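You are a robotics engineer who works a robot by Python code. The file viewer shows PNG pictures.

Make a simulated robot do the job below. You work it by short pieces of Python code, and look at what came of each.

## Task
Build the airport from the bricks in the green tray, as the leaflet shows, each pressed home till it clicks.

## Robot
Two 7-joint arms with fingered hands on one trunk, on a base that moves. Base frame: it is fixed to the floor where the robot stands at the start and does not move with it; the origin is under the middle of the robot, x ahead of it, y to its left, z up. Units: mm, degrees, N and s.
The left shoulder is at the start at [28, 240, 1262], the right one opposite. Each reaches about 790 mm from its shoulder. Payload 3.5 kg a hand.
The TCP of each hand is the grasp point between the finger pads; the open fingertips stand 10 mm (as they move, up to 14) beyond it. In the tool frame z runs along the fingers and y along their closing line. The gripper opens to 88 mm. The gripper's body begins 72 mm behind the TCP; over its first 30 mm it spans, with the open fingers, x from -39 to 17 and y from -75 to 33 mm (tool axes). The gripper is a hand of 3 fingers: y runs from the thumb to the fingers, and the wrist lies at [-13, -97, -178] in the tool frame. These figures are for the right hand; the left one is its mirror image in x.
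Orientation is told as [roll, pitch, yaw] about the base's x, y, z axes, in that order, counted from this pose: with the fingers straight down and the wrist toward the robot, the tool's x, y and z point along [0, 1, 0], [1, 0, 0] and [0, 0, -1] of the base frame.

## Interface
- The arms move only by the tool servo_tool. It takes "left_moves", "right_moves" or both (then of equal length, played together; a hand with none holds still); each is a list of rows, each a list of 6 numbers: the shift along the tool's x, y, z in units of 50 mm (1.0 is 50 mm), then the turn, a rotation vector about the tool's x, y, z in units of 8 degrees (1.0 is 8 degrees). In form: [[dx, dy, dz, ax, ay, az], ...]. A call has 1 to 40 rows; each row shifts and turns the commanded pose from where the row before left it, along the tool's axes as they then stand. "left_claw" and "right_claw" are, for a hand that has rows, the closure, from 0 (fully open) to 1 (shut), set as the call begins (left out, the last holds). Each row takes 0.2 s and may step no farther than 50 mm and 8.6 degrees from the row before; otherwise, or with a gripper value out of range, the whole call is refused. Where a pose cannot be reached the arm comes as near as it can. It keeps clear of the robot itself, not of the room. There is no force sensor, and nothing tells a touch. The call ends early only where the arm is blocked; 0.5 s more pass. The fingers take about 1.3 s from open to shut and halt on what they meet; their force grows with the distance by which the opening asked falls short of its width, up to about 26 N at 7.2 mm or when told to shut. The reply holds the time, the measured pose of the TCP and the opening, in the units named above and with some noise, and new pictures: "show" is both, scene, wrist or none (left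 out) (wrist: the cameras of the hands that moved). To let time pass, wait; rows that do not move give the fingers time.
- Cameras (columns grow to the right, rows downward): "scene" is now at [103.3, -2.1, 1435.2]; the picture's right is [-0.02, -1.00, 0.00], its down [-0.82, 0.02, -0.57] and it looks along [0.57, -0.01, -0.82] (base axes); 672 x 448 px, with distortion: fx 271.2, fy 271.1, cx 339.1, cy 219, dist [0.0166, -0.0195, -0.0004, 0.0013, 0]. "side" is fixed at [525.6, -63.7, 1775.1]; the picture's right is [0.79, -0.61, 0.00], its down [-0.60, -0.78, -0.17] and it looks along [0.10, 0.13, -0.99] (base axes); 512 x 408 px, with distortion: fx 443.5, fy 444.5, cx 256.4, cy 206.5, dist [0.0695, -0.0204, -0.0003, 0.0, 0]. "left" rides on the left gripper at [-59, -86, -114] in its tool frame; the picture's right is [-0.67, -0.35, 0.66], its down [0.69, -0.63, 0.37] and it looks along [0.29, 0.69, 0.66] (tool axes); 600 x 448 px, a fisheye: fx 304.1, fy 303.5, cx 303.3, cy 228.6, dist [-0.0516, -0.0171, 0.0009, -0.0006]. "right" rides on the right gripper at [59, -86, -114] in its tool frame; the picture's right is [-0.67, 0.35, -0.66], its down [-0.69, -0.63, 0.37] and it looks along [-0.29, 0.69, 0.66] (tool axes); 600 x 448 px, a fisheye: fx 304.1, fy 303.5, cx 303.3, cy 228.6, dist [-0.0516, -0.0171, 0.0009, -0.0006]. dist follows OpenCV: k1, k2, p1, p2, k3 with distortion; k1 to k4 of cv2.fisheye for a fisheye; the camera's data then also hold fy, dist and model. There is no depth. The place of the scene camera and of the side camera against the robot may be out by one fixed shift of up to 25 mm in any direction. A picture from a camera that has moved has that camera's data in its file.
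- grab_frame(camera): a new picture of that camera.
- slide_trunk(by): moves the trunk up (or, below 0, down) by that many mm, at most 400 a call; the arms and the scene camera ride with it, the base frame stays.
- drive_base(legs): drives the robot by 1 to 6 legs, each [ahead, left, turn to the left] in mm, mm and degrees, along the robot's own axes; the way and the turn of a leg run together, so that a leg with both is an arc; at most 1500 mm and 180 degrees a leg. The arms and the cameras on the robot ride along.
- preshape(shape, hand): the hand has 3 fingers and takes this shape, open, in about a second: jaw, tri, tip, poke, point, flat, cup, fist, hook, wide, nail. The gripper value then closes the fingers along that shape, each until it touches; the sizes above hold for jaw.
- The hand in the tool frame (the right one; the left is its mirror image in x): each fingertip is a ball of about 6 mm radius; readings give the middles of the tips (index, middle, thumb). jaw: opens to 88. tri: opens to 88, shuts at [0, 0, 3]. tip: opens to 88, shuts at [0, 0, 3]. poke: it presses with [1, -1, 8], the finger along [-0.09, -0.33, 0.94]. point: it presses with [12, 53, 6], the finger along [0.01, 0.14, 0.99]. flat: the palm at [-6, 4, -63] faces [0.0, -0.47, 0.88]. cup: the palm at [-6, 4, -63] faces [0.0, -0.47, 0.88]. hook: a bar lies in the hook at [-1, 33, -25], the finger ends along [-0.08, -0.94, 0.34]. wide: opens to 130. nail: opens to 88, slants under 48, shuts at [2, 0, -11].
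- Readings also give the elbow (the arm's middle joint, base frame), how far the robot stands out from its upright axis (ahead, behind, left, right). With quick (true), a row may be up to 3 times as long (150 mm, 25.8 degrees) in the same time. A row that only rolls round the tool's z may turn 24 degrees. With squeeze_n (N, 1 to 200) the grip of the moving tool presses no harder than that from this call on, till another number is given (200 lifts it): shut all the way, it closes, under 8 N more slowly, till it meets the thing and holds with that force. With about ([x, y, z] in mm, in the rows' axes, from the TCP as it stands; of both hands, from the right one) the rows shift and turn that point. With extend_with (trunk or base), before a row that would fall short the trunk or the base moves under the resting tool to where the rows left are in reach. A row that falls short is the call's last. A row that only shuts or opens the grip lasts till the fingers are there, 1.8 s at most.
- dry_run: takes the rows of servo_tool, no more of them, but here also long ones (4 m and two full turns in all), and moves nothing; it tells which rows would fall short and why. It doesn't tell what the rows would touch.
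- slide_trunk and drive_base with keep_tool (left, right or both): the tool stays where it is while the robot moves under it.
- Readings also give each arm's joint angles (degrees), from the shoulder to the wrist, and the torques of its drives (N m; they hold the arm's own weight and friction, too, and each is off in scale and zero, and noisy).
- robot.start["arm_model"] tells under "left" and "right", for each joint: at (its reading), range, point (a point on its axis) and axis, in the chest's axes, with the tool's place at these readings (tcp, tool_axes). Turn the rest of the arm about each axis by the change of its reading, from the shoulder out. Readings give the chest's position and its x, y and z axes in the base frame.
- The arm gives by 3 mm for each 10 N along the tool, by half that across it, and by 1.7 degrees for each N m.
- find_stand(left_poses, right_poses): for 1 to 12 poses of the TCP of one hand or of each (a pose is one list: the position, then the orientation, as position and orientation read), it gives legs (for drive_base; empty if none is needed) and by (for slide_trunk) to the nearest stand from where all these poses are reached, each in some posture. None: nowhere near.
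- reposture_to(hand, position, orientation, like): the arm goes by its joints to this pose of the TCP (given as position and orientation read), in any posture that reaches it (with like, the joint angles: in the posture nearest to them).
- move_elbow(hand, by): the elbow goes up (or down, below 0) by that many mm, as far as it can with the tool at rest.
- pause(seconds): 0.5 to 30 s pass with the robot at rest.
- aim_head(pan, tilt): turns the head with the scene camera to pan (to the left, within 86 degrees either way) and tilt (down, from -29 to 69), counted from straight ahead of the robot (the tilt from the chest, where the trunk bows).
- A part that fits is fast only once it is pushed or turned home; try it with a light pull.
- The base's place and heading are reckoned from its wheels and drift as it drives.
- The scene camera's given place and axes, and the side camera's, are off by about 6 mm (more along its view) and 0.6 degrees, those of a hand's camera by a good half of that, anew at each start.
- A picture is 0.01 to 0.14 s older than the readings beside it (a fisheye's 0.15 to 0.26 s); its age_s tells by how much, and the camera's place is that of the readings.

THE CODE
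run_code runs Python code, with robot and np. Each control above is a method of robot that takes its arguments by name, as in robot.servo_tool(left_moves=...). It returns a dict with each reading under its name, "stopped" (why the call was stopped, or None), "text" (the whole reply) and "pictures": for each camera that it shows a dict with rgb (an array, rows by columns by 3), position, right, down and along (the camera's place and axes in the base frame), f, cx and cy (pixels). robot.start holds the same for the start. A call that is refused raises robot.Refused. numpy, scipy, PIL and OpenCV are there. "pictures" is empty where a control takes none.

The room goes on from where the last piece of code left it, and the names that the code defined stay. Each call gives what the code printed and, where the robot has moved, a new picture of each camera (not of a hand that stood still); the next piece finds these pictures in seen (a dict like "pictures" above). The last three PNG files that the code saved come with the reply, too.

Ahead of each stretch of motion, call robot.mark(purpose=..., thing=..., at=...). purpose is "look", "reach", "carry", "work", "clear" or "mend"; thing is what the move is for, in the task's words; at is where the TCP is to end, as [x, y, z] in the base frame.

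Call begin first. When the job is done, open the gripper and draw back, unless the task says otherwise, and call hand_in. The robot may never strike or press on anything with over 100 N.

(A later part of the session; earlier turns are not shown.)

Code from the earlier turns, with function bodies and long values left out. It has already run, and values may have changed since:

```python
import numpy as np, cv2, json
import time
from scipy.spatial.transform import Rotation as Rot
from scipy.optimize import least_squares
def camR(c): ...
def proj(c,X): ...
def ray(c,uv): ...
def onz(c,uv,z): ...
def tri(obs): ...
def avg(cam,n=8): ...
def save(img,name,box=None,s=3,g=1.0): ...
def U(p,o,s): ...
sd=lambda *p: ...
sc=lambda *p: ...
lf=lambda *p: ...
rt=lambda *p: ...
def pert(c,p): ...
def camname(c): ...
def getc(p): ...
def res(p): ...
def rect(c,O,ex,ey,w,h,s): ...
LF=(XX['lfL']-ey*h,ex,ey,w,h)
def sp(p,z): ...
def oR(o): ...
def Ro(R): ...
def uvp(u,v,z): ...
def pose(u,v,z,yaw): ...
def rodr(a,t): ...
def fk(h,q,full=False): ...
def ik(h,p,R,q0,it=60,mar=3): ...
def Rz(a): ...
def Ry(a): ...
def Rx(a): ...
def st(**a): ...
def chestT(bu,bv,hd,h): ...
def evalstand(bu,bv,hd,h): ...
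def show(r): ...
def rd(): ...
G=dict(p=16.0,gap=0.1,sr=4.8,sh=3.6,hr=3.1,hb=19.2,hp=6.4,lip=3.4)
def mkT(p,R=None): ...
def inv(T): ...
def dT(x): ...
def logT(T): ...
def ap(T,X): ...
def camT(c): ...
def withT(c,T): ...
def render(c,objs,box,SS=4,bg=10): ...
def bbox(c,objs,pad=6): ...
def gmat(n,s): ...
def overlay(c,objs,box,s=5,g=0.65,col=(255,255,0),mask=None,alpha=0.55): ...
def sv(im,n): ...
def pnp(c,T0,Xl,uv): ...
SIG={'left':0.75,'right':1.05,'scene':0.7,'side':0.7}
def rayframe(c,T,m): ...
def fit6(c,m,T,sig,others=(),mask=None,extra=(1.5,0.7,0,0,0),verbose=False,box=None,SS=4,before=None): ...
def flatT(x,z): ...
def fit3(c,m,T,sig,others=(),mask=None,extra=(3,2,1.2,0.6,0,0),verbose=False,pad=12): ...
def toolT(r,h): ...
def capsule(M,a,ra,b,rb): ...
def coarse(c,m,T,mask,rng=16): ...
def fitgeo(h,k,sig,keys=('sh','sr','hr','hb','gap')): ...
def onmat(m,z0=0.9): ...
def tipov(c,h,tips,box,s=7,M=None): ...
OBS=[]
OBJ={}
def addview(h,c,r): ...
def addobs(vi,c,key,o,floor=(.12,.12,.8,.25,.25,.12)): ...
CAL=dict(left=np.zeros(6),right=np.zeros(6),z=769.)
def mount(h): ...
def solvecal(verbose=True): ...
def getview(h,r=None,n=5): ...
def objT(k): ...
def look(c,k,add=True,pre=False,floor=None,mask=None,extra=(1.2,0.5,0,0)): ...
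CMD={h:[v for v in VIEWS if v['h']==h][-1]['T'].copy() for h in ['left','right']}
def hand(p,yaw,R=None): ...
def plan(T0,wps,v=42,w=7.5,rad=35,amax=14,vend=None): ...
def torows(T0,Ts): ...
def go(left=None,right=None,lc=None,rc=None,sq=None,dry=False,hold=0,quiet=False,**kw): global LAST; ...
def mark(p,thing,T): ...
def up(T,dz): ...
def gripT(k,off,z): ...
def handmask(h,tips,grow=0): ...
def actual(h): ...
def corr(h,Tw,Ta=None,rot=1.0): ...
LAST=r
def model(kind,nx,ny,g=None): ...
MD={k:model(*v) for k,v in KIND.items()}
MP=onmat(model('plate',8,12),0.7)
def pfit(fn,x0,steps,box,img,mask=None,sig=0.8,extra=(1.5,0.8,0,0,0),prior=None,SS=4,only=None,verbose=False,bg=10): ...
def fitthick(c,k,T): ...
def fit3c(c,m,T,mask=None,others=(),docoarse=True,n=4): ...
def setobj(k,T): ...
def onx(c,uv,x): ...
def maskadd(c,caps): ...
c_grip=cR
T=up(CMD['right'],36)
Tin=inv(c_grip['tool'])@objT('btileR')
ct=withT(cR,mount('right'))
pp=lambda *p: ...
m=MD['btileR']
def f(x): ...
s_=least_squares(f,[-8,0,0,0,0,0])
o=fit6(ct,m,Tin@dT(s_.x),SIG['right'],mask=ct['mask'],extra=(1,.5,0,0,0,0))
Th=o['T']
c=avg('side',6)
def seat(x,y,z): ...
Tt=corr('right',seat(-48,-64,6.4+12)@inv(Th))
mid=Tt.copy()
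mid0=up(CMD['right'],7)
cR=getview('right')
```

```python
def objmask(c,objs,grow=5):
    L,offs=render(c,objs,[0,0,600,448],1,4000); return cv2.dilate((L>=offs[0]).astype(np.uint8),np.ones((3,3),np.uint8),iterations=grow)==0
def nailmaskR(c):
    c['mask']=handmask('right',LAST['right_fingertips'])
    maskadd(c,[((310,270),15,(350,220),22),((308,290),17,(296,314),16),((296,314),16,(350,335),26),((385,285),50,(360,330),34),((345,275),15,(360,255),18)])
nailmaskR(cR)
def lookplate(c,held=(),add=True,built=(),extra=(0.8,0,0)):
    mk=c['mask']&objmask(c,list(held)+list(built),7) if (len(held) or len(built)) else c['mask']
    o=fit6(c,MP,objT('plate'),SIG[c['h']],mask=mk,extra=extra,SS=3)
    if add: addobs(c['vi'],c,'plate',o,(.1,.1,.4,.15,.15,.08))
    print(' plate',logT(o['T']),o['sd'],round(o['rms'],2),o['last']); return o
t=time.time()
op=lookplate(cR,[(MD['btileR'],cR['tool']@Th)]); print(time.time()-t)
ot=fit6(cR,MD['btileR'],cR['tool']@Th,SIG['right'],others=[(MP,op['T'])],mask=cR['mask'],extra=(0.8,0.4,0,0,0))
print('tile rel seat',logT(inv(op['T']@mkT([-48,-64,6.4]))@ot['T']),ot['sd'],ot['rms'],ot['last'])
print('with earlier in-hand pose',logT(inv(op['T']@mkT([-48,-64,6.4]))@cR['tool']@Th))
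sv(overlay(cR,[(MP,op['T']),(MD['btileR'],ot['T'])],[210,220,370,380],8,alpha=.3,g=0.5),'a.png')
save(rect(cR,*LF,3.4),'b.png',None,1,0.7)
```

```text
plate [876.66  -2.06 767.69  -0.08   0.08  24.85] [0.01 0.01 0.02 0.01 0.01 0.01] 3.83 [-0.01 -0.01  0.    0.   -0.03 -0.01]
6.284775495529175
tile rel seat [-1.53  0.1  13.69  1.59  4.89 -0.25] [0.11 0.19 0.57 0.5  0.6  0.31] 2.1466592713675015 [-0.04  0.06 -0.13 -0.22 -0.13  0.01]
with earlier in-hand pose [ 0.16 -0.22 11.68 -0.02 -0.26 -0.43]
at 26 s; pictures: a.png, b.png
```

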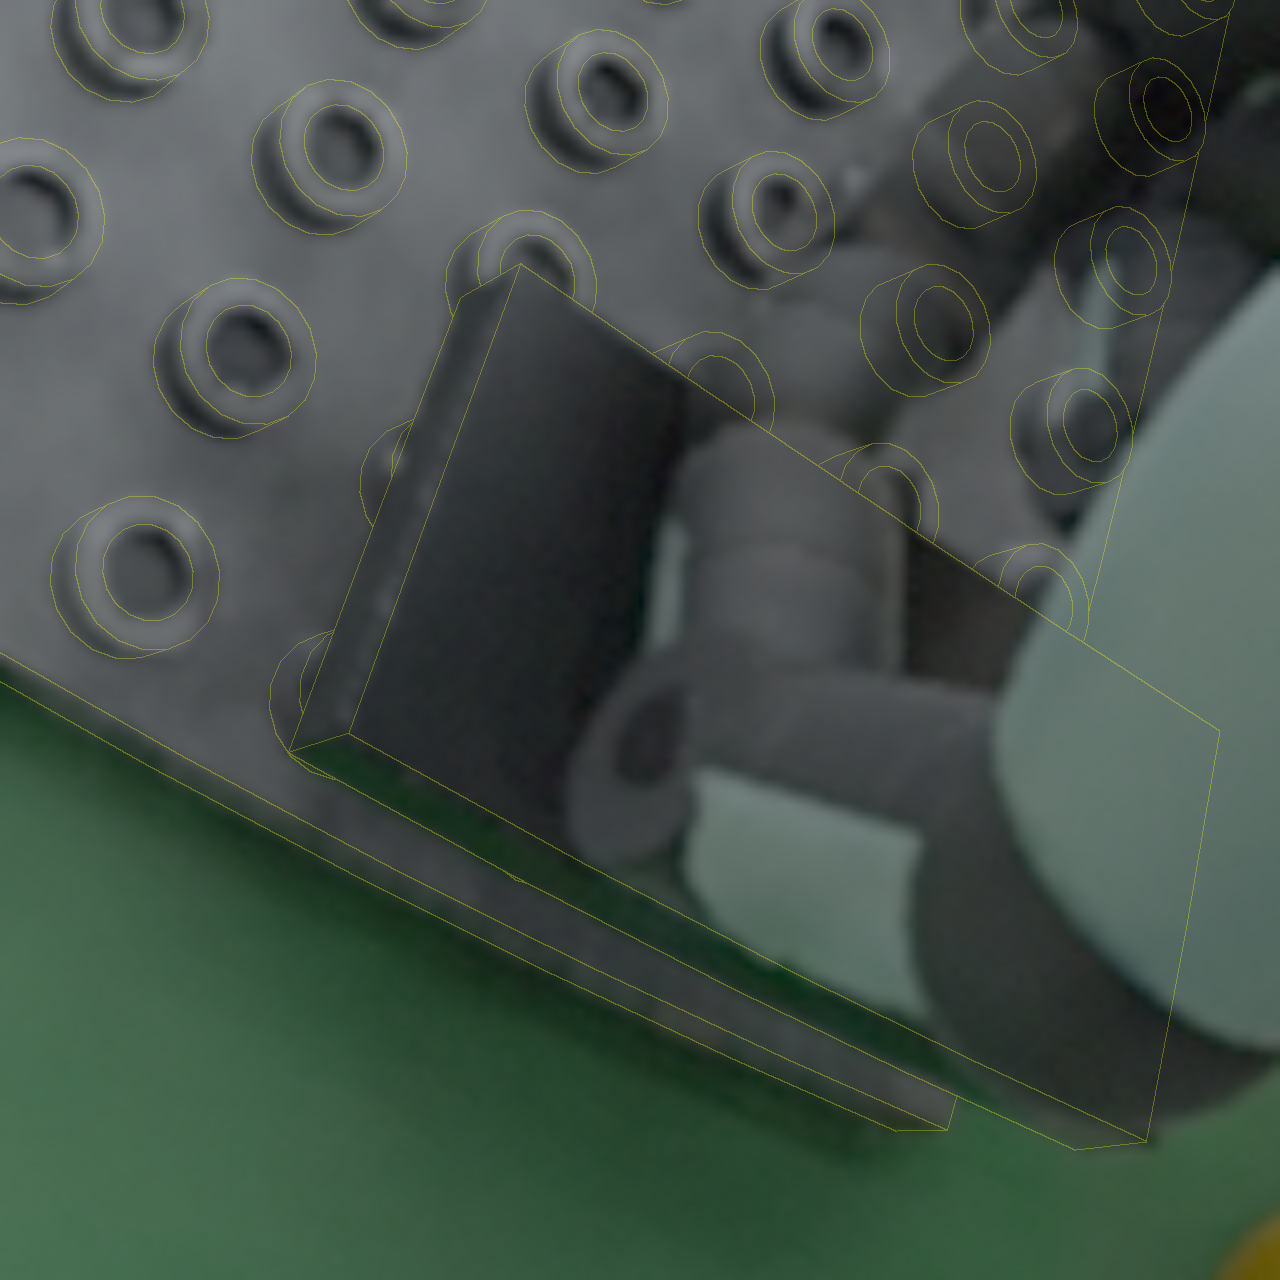

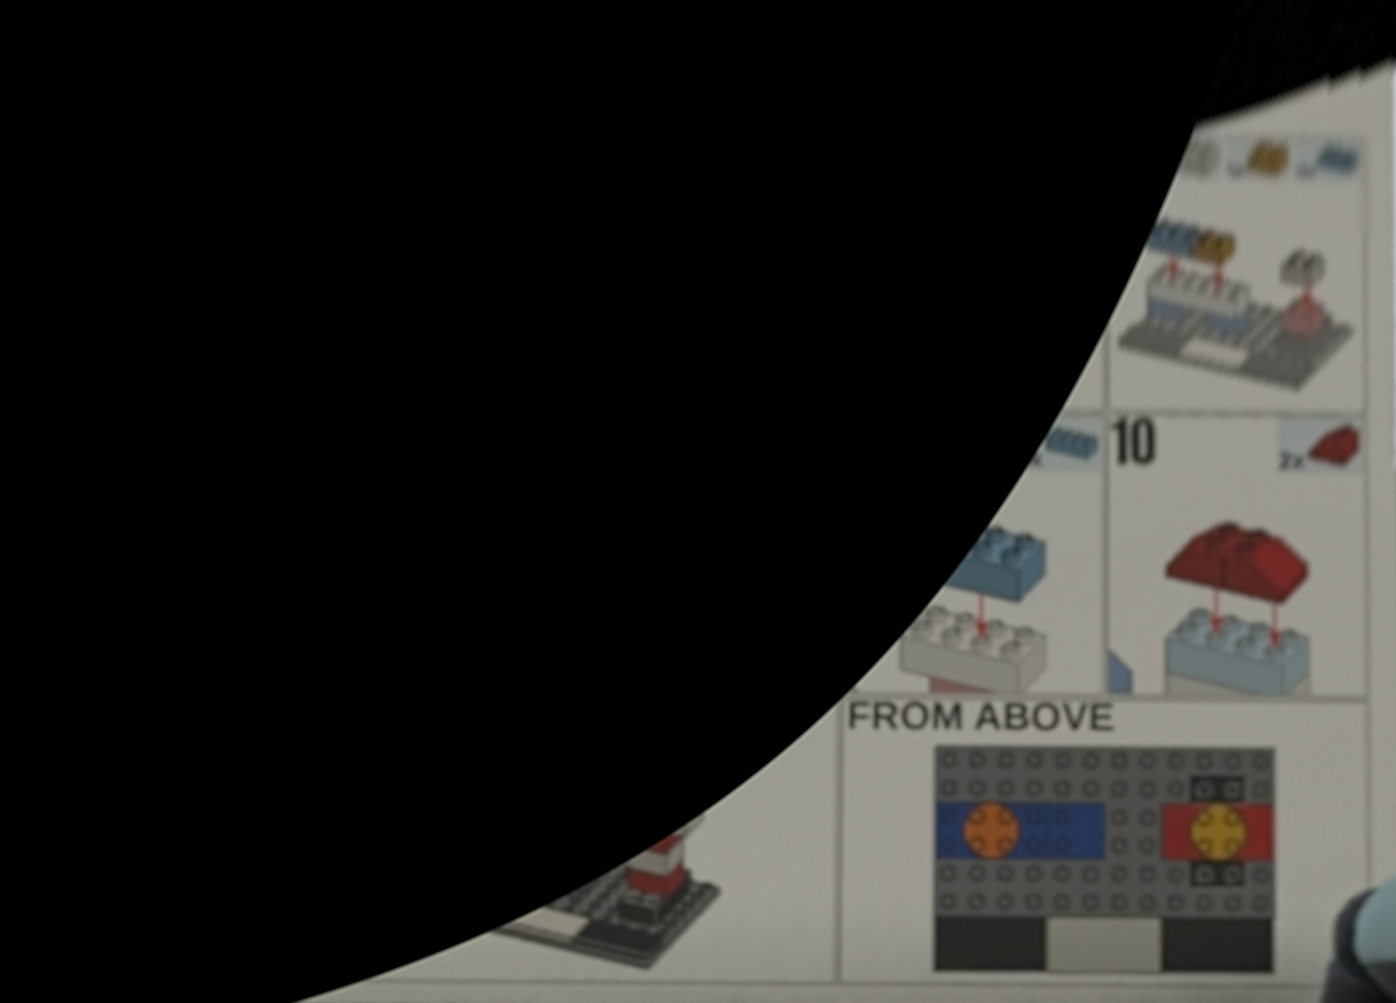

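```python
for hp in (5.6,6.0):
    g=dict(G);g['hp']=hp; mt=model('tile',2,4,g)
    o=fit6(cR,mt,ot['T']@mkT([0,0,6.4-hp]),SIG['right'],others=[(MP,op['T'])],mask=cR['mask'],extra=(0.4,0,0,0))
    print(hp,logT(inv(op['T']@mkT([-48,-64,6.4]))@o['T']@mkT([0,0,hp-6.4])),o['rms'])
def servo_to(h,c,Tobj,Tgoal):
    """commanded pose that moves the held part from Tobj to Tgoal (both as seen in picture c)"""
    Tw=Tgoal@inv(Tobj)@c['tool']; return corr(h,Tw,Ta=c['tool'])
Tobj=o['T']@mkT([0,0,-0.4])
T=servo_to('right',cR,Tobj,op['T']@mkT([-48,-64,6.4+6])); Th=inv(cR['tool'])@Tobj
mark('carry','black tile',T)
r=go(right=[T],v=5,amax=3,w=2)
cR=getview('right'); nailmaskR(cR)
op=lookplate(cR,[(MD['btileR'],cR['tool']@Th)])
ot=fit6(cR,mt,cR['tool']@Th@mkT([0,0,.4]),SIG['right'],others=[(MP,op['T'])],mask=cR['mask'],extra=(0.8,0.4,0,0,0)); Tobj=ot['T']@mkT([0,0,-.4])
print('tile rel seat',logT(inv(op['T']@mkT([-48,-64,6.4]))@Tobj),ot['sd'],ot['rms'],ot['last'])
print('with earlier in-hand pose',logT(inv(op['T']@mkT([-48,-64,6.4]))@cR['tool']@Th))
sv(overlay(cR,[(MP,op['T']),(mt,ot['T'])],[210,220,370,380],8,alpha=.2,g=0.5),'a.png')
```

```text
5.6 [-2.47  0.98 15.63  1.2   5.92 -0.12] 2.130059463264229
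6.0 [-2.03  0.58 14.77  1.31  5.46 -0.21] 2.131108965948493
right n 4 t 27.1 stop None pos [866.0, -65.7, 780.7] err [-0.92 -0.64  3.11] [ 0.31 -0.04  0.3 ] w 0.0 tips [[4.4, 3.4, -10.4], [-8.0, -2.9, -48.0], [2.3, -5.0, -11.8]] elb [674.0, -380.1, 930.2] q [41.8, 13.9, -38.1, 83.8, 30.0, -93.0, 85.6] tq [11.17, 0.17, 0.48, 4.96, -0.2, -0.06, -0.01] chest z 1164.4
 plate [877.35  -1.4  767.58   0.27  -0.82  24.95] [0.01 0.01 0.02 0.01 0.01 0.01] 4.07 [ 0.02 -0.01  0.08 -0.01  0.03 -0.01]
tile rel seat [ 0.14 -0.2   7.72 -2.37  0.05 -0.24] [0.11 0.16 0.56 0.49 0.54 0.3 ] 2.3365875839281003 [ 0.05 -0.1   0.36 -0.09  0.13  0.12]
with earlier in-hand pose [ 0.08 -0.    7.31 -0.01  0.7   0.29]
at 27 s; pictures: scene, right, side, a.png
```

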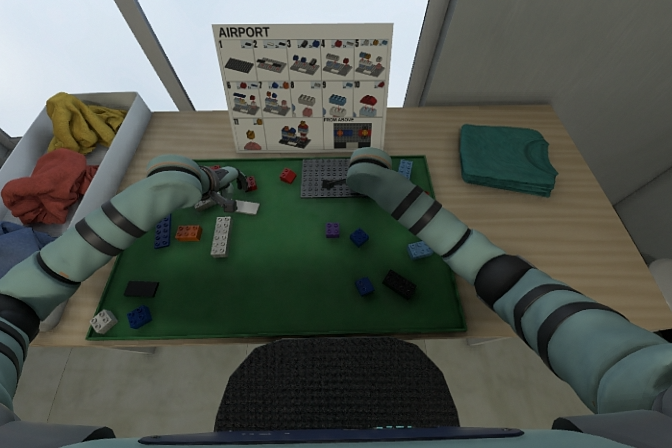

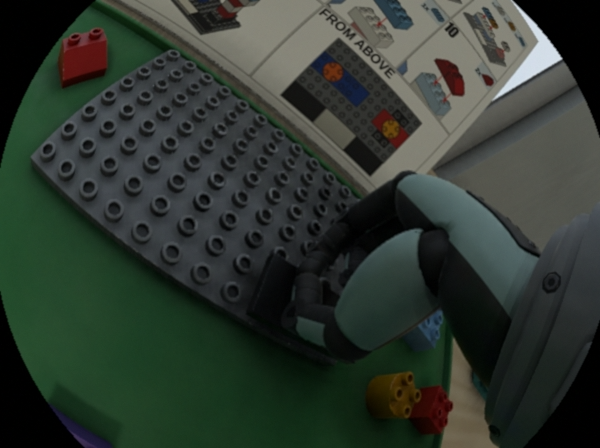

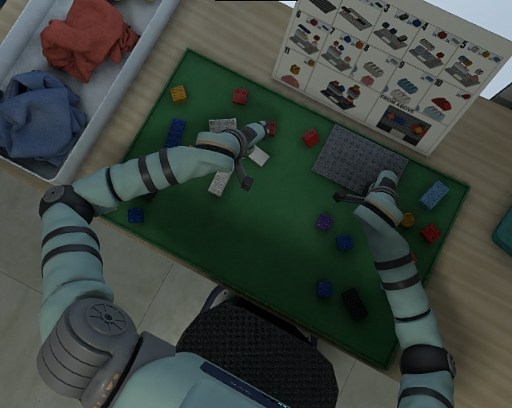

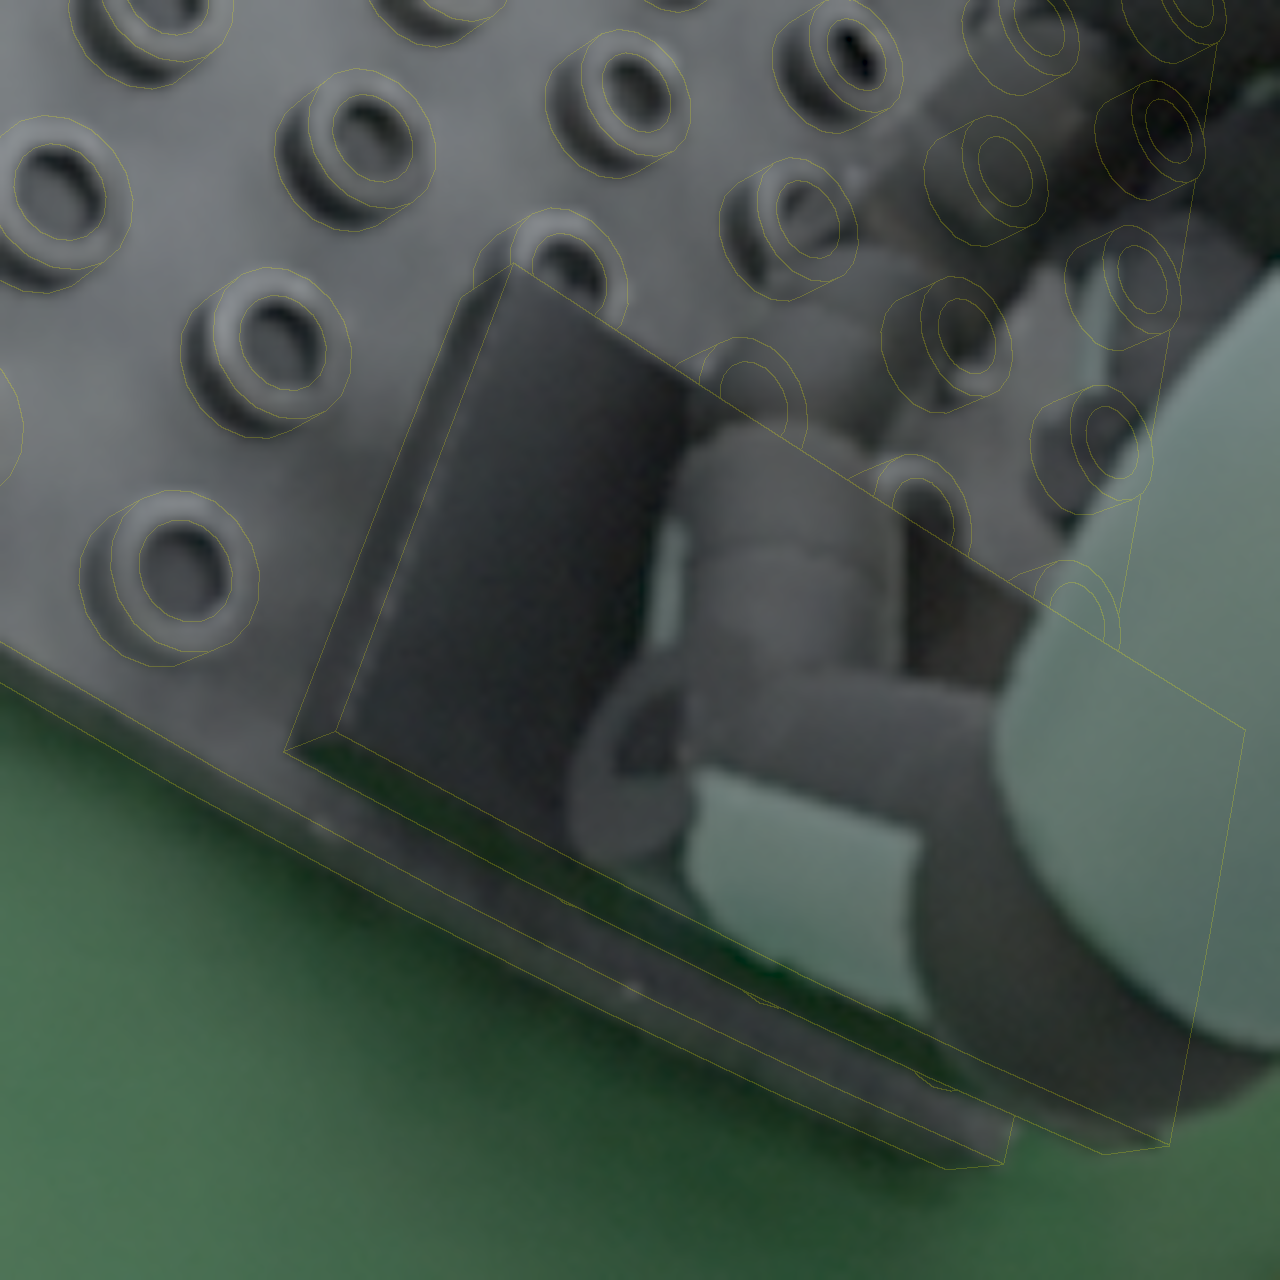

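```python
def force(h,r,r0):
    p,Rt,P,A=fk(h,r[h+'_joint angles'],True); J=np.cross(A,(p-P)/1000); Rc=np.array(r['chest axes']).T
    dt=np.array(r[h+'_joint torques'])-np.array(r0[h+'_joint torques']); w=1/np.array([.6,.5,.3,.35,.12,.1,.08])
    F=np.linalg.lstsq(J*w[:,None],-dt*w,rcond=None)[0]; return Rz(-24.85)@Rc@F   # force on the hand, plate axes
r0=LAST; mark('work','black tile',up(CMD['right'],-7.5))
r=go(right=[up(CMD['right'],-7.5)],v=3,amax=3); print('F',force('right',r,r0))
cR=getview('right'); nailmaskR(cR)
op=lookplate(cR,[(MD['btileR'],cR['tool']@Th)],extra=(1,.5,0,0))
ot=fit6(cR,mt,cR['tool']@Th@mkT([0,0,.4]),SIG['right'],others=[(MP,op['T'])],mask=cR['mask'],extra=(1.5,0.8,0.4,0,0,0)); Tobj=ot['T']@mkT([0,0,-.4])
print('tile rel seat',logT(inv(op['T']@mkT([-48,-64,6.4]))@Tobj),ot['sd'],ot['rms'],ot['last'])
print('with earlier in-hand pose',logT(inv(op['T']@mkT([-48,-64,6.4]))@cR['tool']@Th))
sv(overlay(cR,[(MP,op['T']),(MD['btileR'],op['T']@mkT([-48,-64,6.4]))],[210,220,370,380],8,alpha=.2,g=0.5),'a.png')
```

```text
right n 4 t 28.1 stop None pos [865.2, -64.3, 772.7] err [-1.72  0.76  2.61] [ 0.33 -0.14  0.3 ] w 0.0 tips [[4.1, 0.8, -12.1], [-7.3, -1.8, -48.0], [1.1, -5.1, -13.6]] elb [674.0, -380.1, 930.2] q [41.7, 13.8, -38.6, 82.6, 29.1, -91.4, 85.5] tq [8.11, 0.25, -0.2, 2.56, 0.31, -0.55, -0.14] chest z 1165.2
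F [1.64 1.31 5.5 ]
 plate [876.5   -2.05 766.72  -1.15   0.51  25.24] [0.02 0.02 0.05 0.03 0.03 0.02] 8.12 [-0.01 -0.21  0.   -0.05  0.03  0.14]
tile rel seat [ 0.2  -0.63  0.32 -4.47  4.95 -0.97] [0.15 0.19 0.86 0.59 0.6  0.36] 2.762699985903668 [ 0.07  0.1   0.23 -0.64 -0.07 -0.07]
with earlier in-hand pose [ 0.2   0.65 -2.31  1.07 -0.96  0.07]
at 28 s; pictures: scene, right, side, a.png
```

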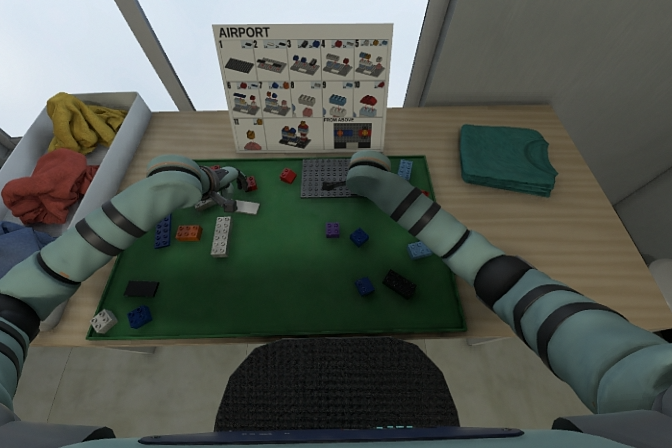

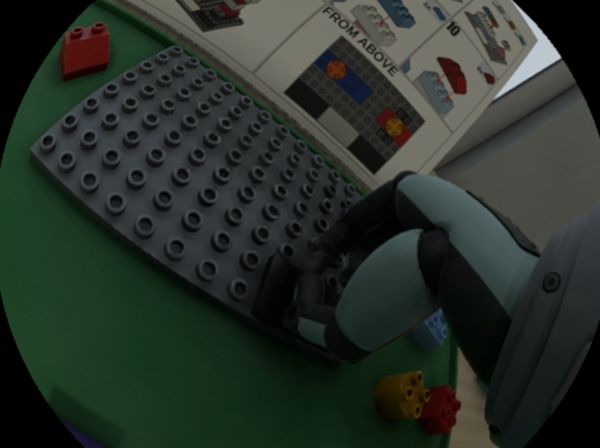

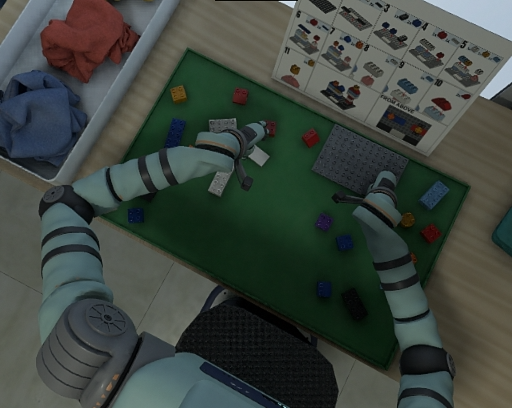

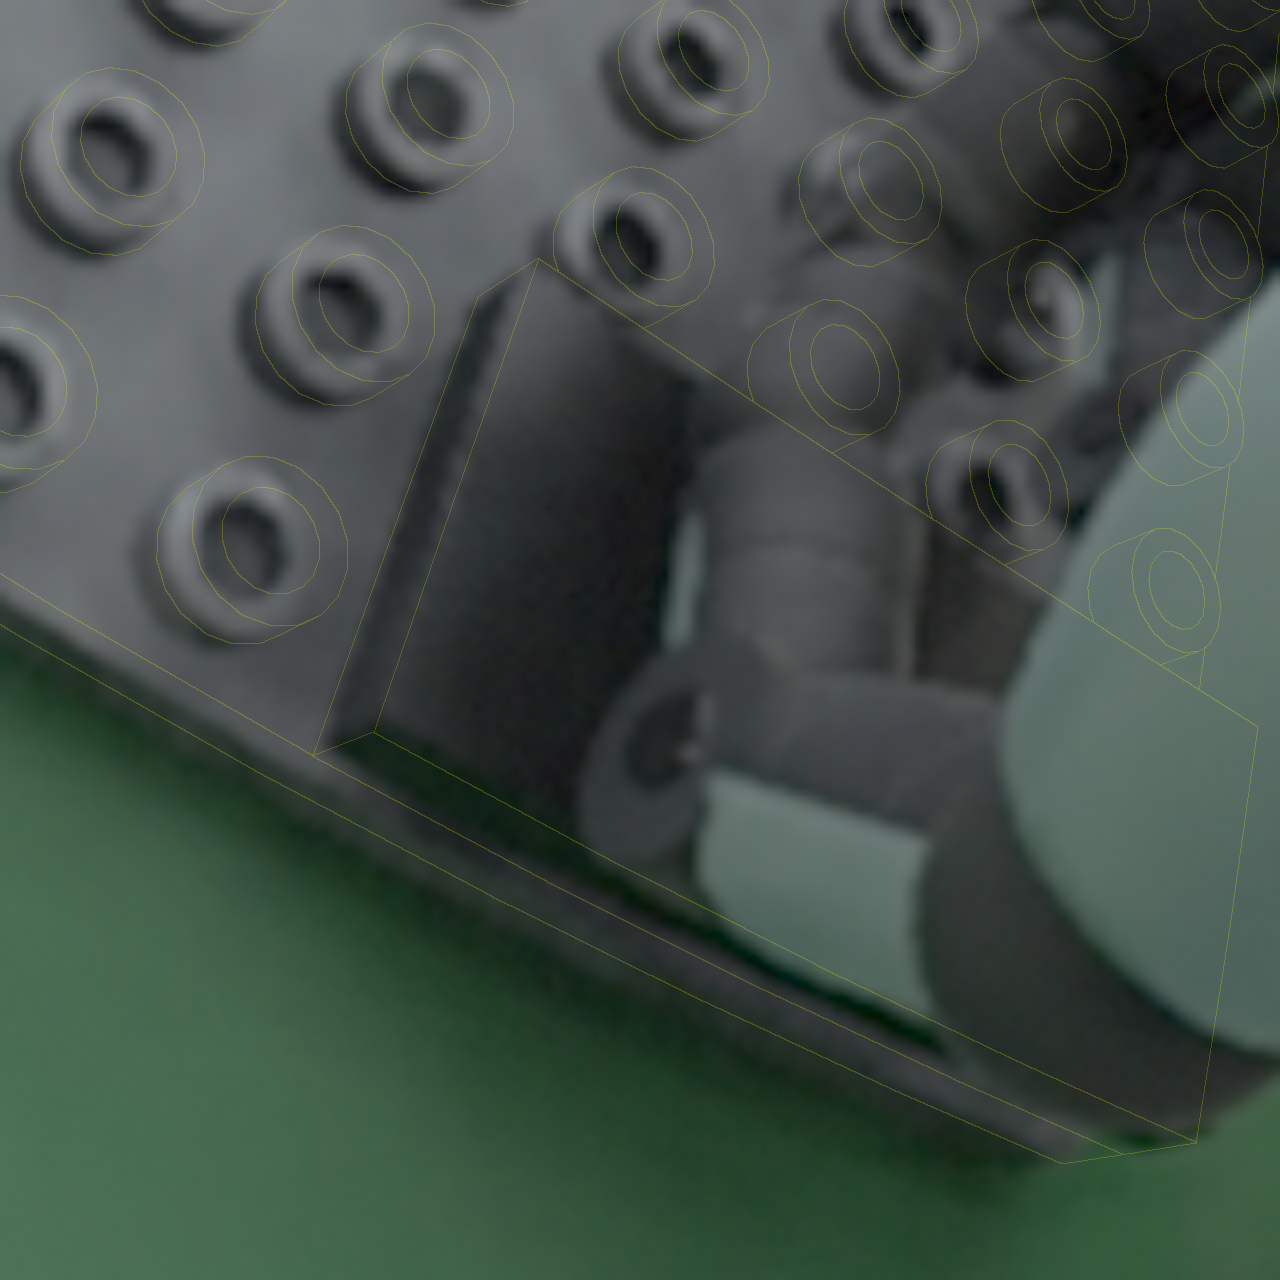

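```python
OBS.pop()
def shiftT(c,T,m,duv):
    F,d=rayframe(c,T,m); p=proj(c,F[:3,3])[0]; v0=ray(c,p)[0]; v1=ray(c,p+duv)[0]
    R=Rot.align_vectors([v1],[v0])[0].as_matrix(); return mkT(c['position'])@mkT([0,0,0],R)@mkT(-c['position'])@T
def studshift(c,m,T,mk,rng=7):
    """coarse shift from a dark-side/dark-hole template of the studs"""
    box=bbox(c,[(m,T)],rng+2); L,offs=render(c,[(m,T)],box,2,4000); o2=offs[0]+int(m['lab'].max())+1
    v=np.zeros(offs[-1],np.float32); k=(np.arange(offs[-1])-o2)%9; st=np.arange(offs[-1])>=o2
    v[st&(k<6)]=-.7; v[st&(k==6)]=.5; v[st&(k==7)]=-1; v[st&(k==8)]=-.4
    H,W=box[3]-box[1],box[2]-box[0]; S=cv2.resize(v[L],(W,H),interpolation=cv2.INTER_AREA); S=cv2.GaussianBlur(S,(0,0),.8)-cv2.GaussianBlur(S,(0,0),4)
    g=np.sqrt(np.array(c['rgb'][box[1]:box[3],box[0]:box[2]],np.float32).mean(2)); g=(g-cv2.GaussianBlur(g,(0,0),4))*mk[box[1]:box[3],box[0]:box[2]]
    Rm=cv2.matchTemplate(np.pad(g,rng).astype(np.float32),S,cv2.TM_CCORR); j,i=np.unravel_index(Rm.argmax(),Rm.shape)
    return np.array([i-rng,j-rng],float)
def fit6c(c,m,T,others=(),mask=None,first=(1.2,0.6),n=4,SS=4,tol=0.06,box=None):
    mk=c['mask'] if mask is None else mask; sg=SIG[c['h']]
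    if first: T=fit6(c,m,T,sg,others,mk,extra=first,SS=3,box=box)['T']
    for i in range(n):
        o=fit6(c,m,T,sg,others,mk,extra=(0,0),SS=SS,box=box); T=o['T']
        if (np.abs(o['last'])/np.array([1,1,4,3,3,2])).max()<tol: break
    return o
def lookplate(c,held=(),add=True,built=(),T0=None):
    mk=c['mask']&objmask(c,list(held)+list(built),7) if (len(held) or len(built)) else c['mask']
    T=objT('plate') if T0 is None else T0; d=studshift(c,MP,T,mk); T=shiftT(c,T,MP,d)
    o=fit6c(c,MP,T,mask=mk,first=(1.0,0.5),SS=3,tol=0.04)
    if add: addobs(c['vi'],c,'plate',o,(.1,.1,.4,.15,.15,.08))
    print(' plate shift',d,logT(o['T']),round(o['rms'],2),o['last']); return o
op=lookplate(cR,[(MD['btileR'],cR['tool']@Th)])
S_=op['T']@mkT([-48,-64,6.4])
ot=fit6c(cR,mt,S_@mkT([0,0,2.4]),others=[(MP,op['T'])],first=(1.5,1,.5)); Tobj=ot['T']@mkT([0,0,-.4])
print('tile rel seat',logT(inv(S_)@Tobj),ot['sd'],ot['rms'],ot['last'])
print('with earlier in-hand pose',logT(inv(S_)@cR['tool']@Th))
print('tips rel seat',ap(inv(S_)@cR['tool'],LAST['right_fingertips']))
sv(overlay(cR,[(MP,op['T']),(MD['btileR'],S_)],[210,220,370,380],8,alpha=.2,g=0.5),'a.png')
sv(overlay(cR,[(MP,op['T']),(mt,ot['T'])],[210,220,370,380],8,alpha=.2,g=0.5),'b.png')
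```

```text
plate shift [-4.  1.] [876.59  -1.68 765.23  -0.11   0.1   24.91] 3.99 [ 0. -0.  0.  0.  0. -0.]
tile rel seat [ 0.58 -1.03  2.81 -4.13  4.71 -0.33] [0.1  0.16 0.64 0.43 0.52 0.31] 2.2051083422657984 [ 0.13 -0.13  0.78 -0.25  0.62  0.27]
with earlier in-hand pose [ 0.38  0.16  0.71  0.15 -0.33  0.4 ]
tips rel seat [[12.46 15.23 13.7 ]
 [ 7.48  3.02 49.08]
 [ 6.14 13.11 15.  ]]
at 28 s; pictures: a.png, b.png
```

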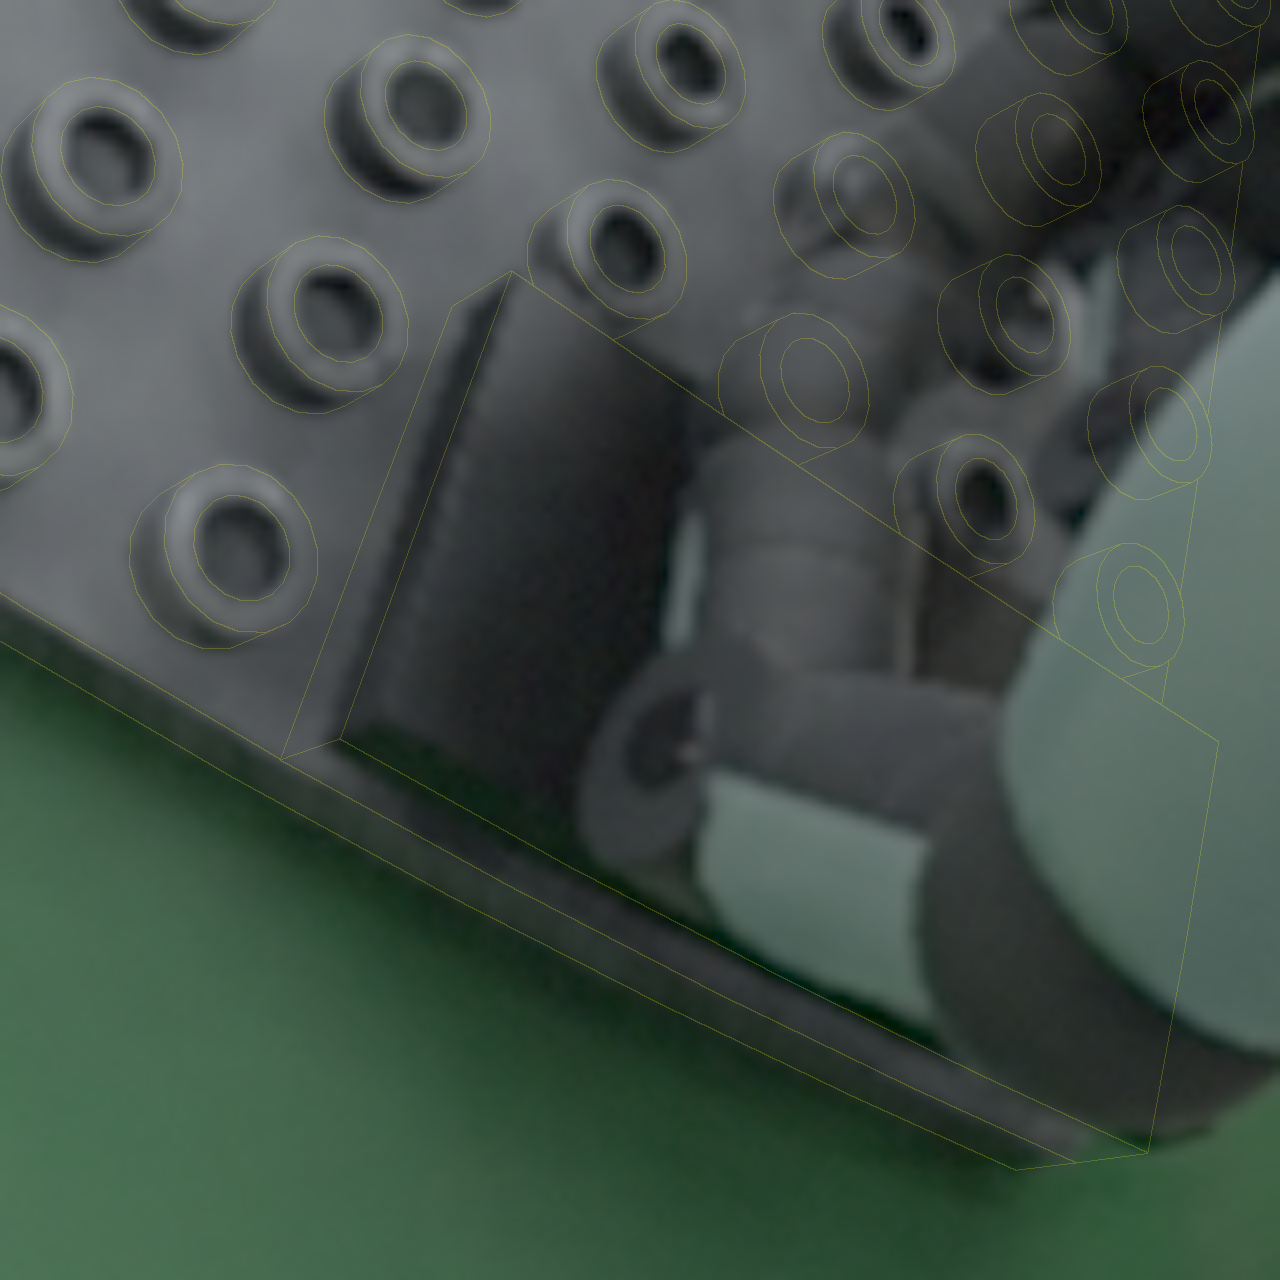

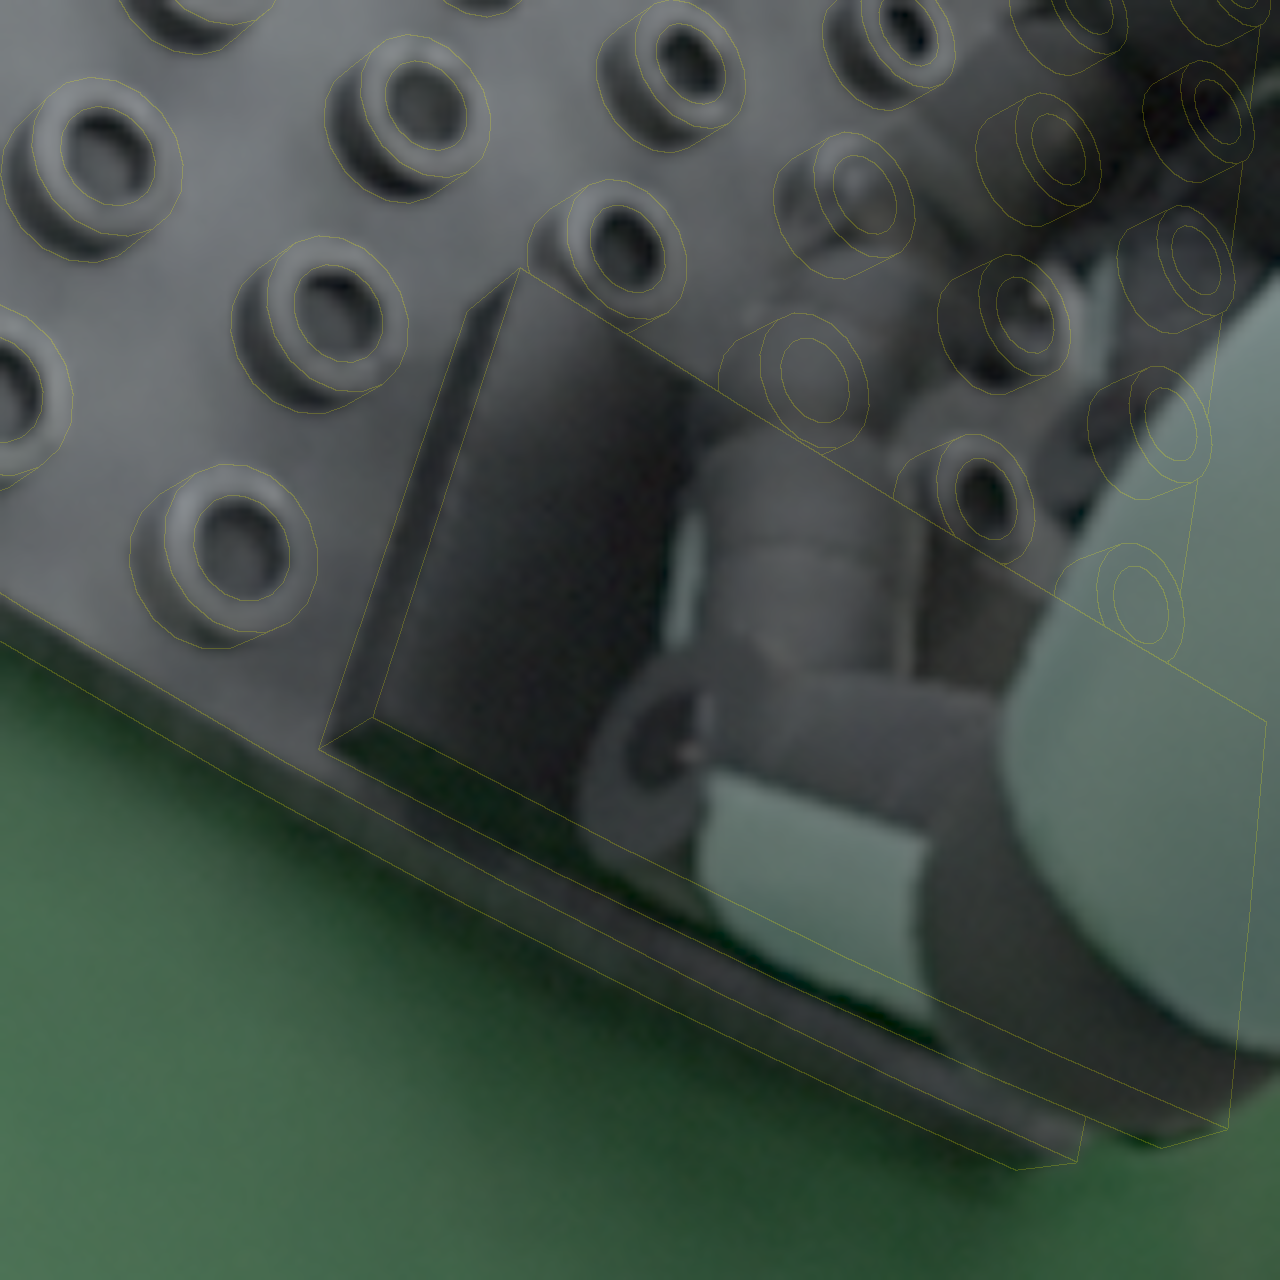

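```python
mark('clear','black tile',up(CMD['right'],1.5))
r=go(right=[up(CMD['right'],1.5)],rc=0.62,hold=2); print('F',force('right',r,r0))
cR=getview('right'); cR['mask']=handmask('right',LAST['right_fingertips'])
maskadd(cR,[((291,322),17,(282,352),19),((282,352),19,(340,345),28),((385,285),50,(360,330),34),((345,275),15,(360,255),18)])
op=lookplate(cR,[(MD['btileR'],seat(-48,-64,8))]); S_=op['T']@mkT([-48,-64,6.4])
print('tips rel seat',ap(inv(S_)@cR['tool'],LAST['right_fingertips']))
sv(overlay(cR,[(MP,op['T']),(MD['btileR'],S_)],[210,220,370,380],8,alpha=.2,g=0.5),'a.png')
```

```text
right n 3 t 29.2 stop None pos [865.2, -66.5, 775.1] err [-1.72 -1.44  3.51] [0.18 0.03 0.3 ] w 34.7 tips [[1.7, 22.3, -11.5], [-8.1, -2.5, -39.6], [1.2, -23.6, -12.1]] elb [674.0, -380.1, 930.2] q [41.7, 13.7, -38.4, 82.8, 29.5, -91.9, 85.4] tq [9.67, 0.25, 0.27, 3.18, -0.17, -0.17, -0.06] chest z 1165.1
F [-2.11  0.2   4.76]
 plate shift [-1.  0.] [876.85  -2.78 767.51  -0.13   0.06  24.84] 4.11 [-0.  0. -0.  0.  0.  0.]
tips rel seat [[ 33.27   9.58  13.61]
 [  6.85   2.62  41.07]
 [-12.18  16.04  13.76]]
at 29 s; pictures: scene, right, side, a.png
```

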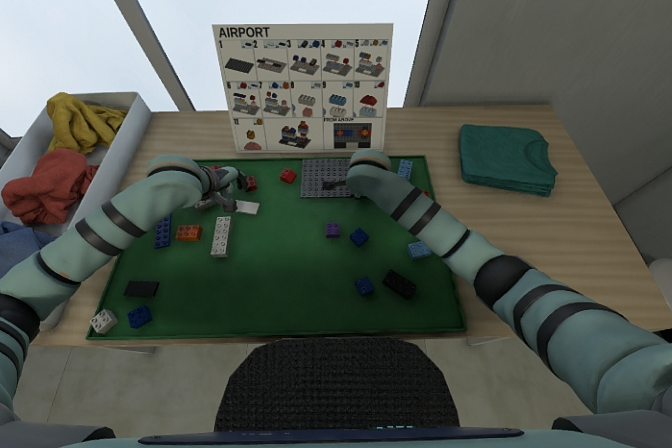

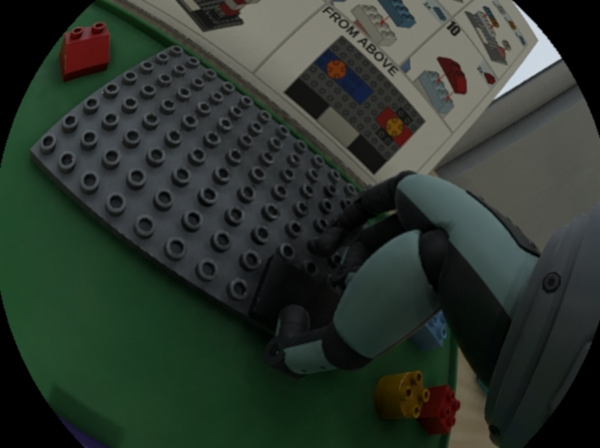

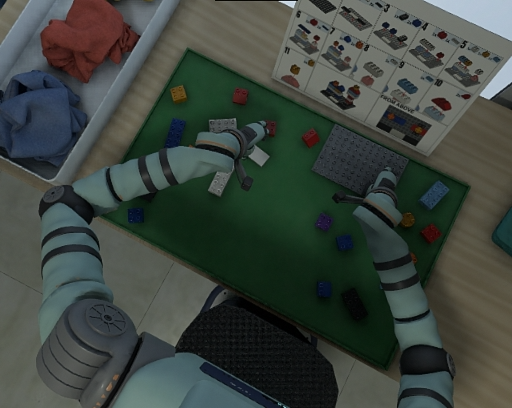

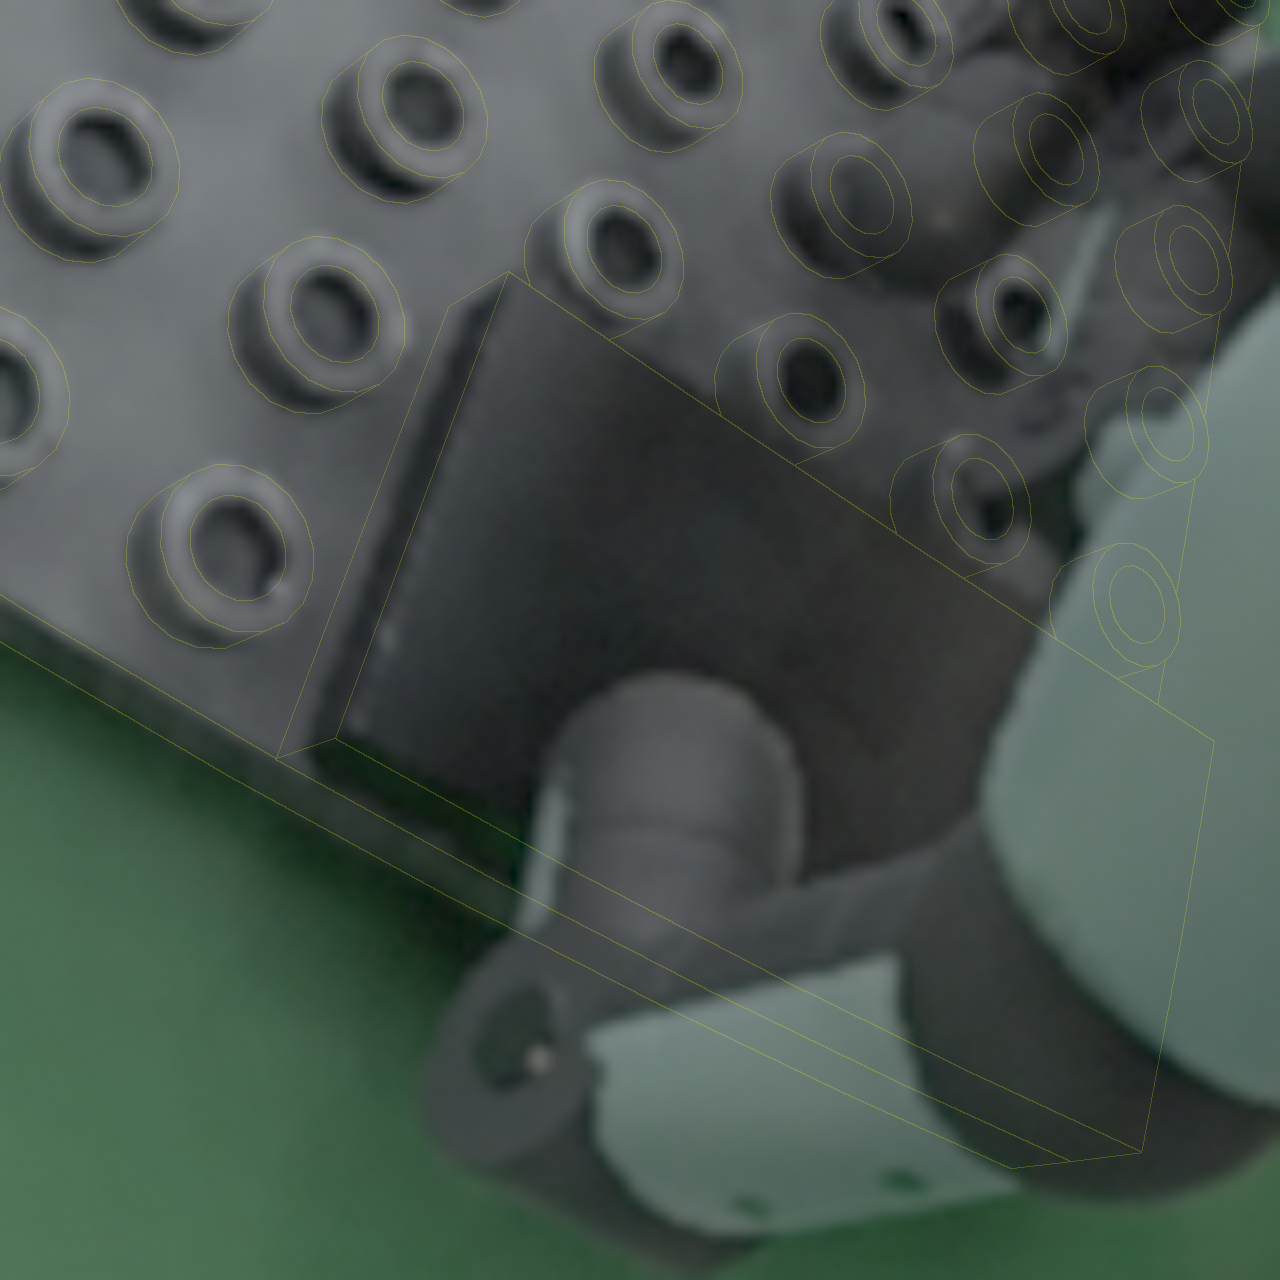

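```python
s=solvecal(False); print(OBJ['plate'],CAL['z'])
def above(x,y,z,yaw=0): return hand(ap(objT('plate'),[x,y,z]),OBJ['plate'][2]+yaw)
T=corr('right',above(-48-2,-64+1.3,6.4+6.4+9+12)); mark('reach','black tile',T)
r=go(right=[up(CMD['right'],14),T],v=20,amax=10,rad=8)
r=robot.preshape(shape='jaw',hand='right'); LAST=r; show(r)
cR=getview('right')
op=lookplate(cR,[(MD['btileR'],seat(-48,-64,8))]); S_=op['T']@mkT([-48,-64,6.4])
def seatfit(c,m,S_,others,z0=1.0,mask=None,tight=0.4):
    mk=c['mask'] if mask is None else mask; box=bbox(c,[(m,S_@mkT([0,0,z0]))],9); L=8*max(m['nx'],m['ny']); pre=list(others)
    a=np.degrees(.4/L); f=lambda x:S_@dT(x)
    o=pfit(lambda x:(c,pre+[(m,f(x))]),[0,0,z0,0,0,0],[.3,.3,.4,a*1.3,a*1.3*max(1,m['ny']/m['nx']),a],box,c['rgb'],mk,SIG[c['h']],(1.2,.6,0,0,0,0),only=[len(pre)],prior=([0,0,z0,0,0,0],[tight,tight,4,4,6,tight*2]))
    o['T']=f(o['x']); o['box']=box; print(' rel seat',o['x'],'sd',o['sd'],'rms',round(o['rms'],2)); return o
o=seatfit(cR,MD['btileR'],S_,[(MP,op['T'])],2)
sv(overlay(cR,[(MP,op['T']),(MD['btileR'],S_)],[190,210,370,380],7,alpha=.2,g=0.5),'a.png')
```

```text
[877.76  -2.27  24.9 ] 766.635432469748
right n 4 t 30.5 stop None pos [859.8, -82.2, 799.2] err [-0.39 -2.06  2.66] [ 0.   -0.16 -0.01] w 33.9 tips [[1.7, 22.3, -11.5], [-8.1, -2.5, -39.6], [1.7, -23.7, -11.5]] elb [682.4, -403.0, 930.7] q [40.6, 17.8, -37.5, 90.9, 35.9, -95.4, 77.5] tq [10.74, 0.61, 0.87, 4.68, -0.06, -0.11, -0.03] chest z 1164.0
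stopped None; time_s 31.4; left_position [698.4, 175.4, 811.6]; left_orientation [0.0, 0.0, 13.5]; left_width 47.2; right_position [859.8, -82.1, 799.2]; right_orientation [-0.3, -0.2, 24.4]; right_width 78.5; left_elbow [322.4, 241.0, 984.6]; right_elbow [682.4, -403.0, 930.7]; robot x, y, heading [334.1, -243.6, 24.6]; chest position [344.3, -238.6, 1164.0]; stands out [606.0, 258.0, 523.0, 360.0]; trunk travel left (down, up) [-241.0, 213.0]; 
 plate shift [0. 1.] [877.6   -3.   766.11  -0.04   0.    24.84] 4.07 [-0.   -0.    0.01 -0.    0.    0.  ]
 rel seat [-0.69 -0.12  3.66 -3.58  0.34 -0.22] sd [0.2  0.08 0.29 0.27 0.25 0.15] rms 1.79
at 32 s; pictures: scene, right, side, a.png
```

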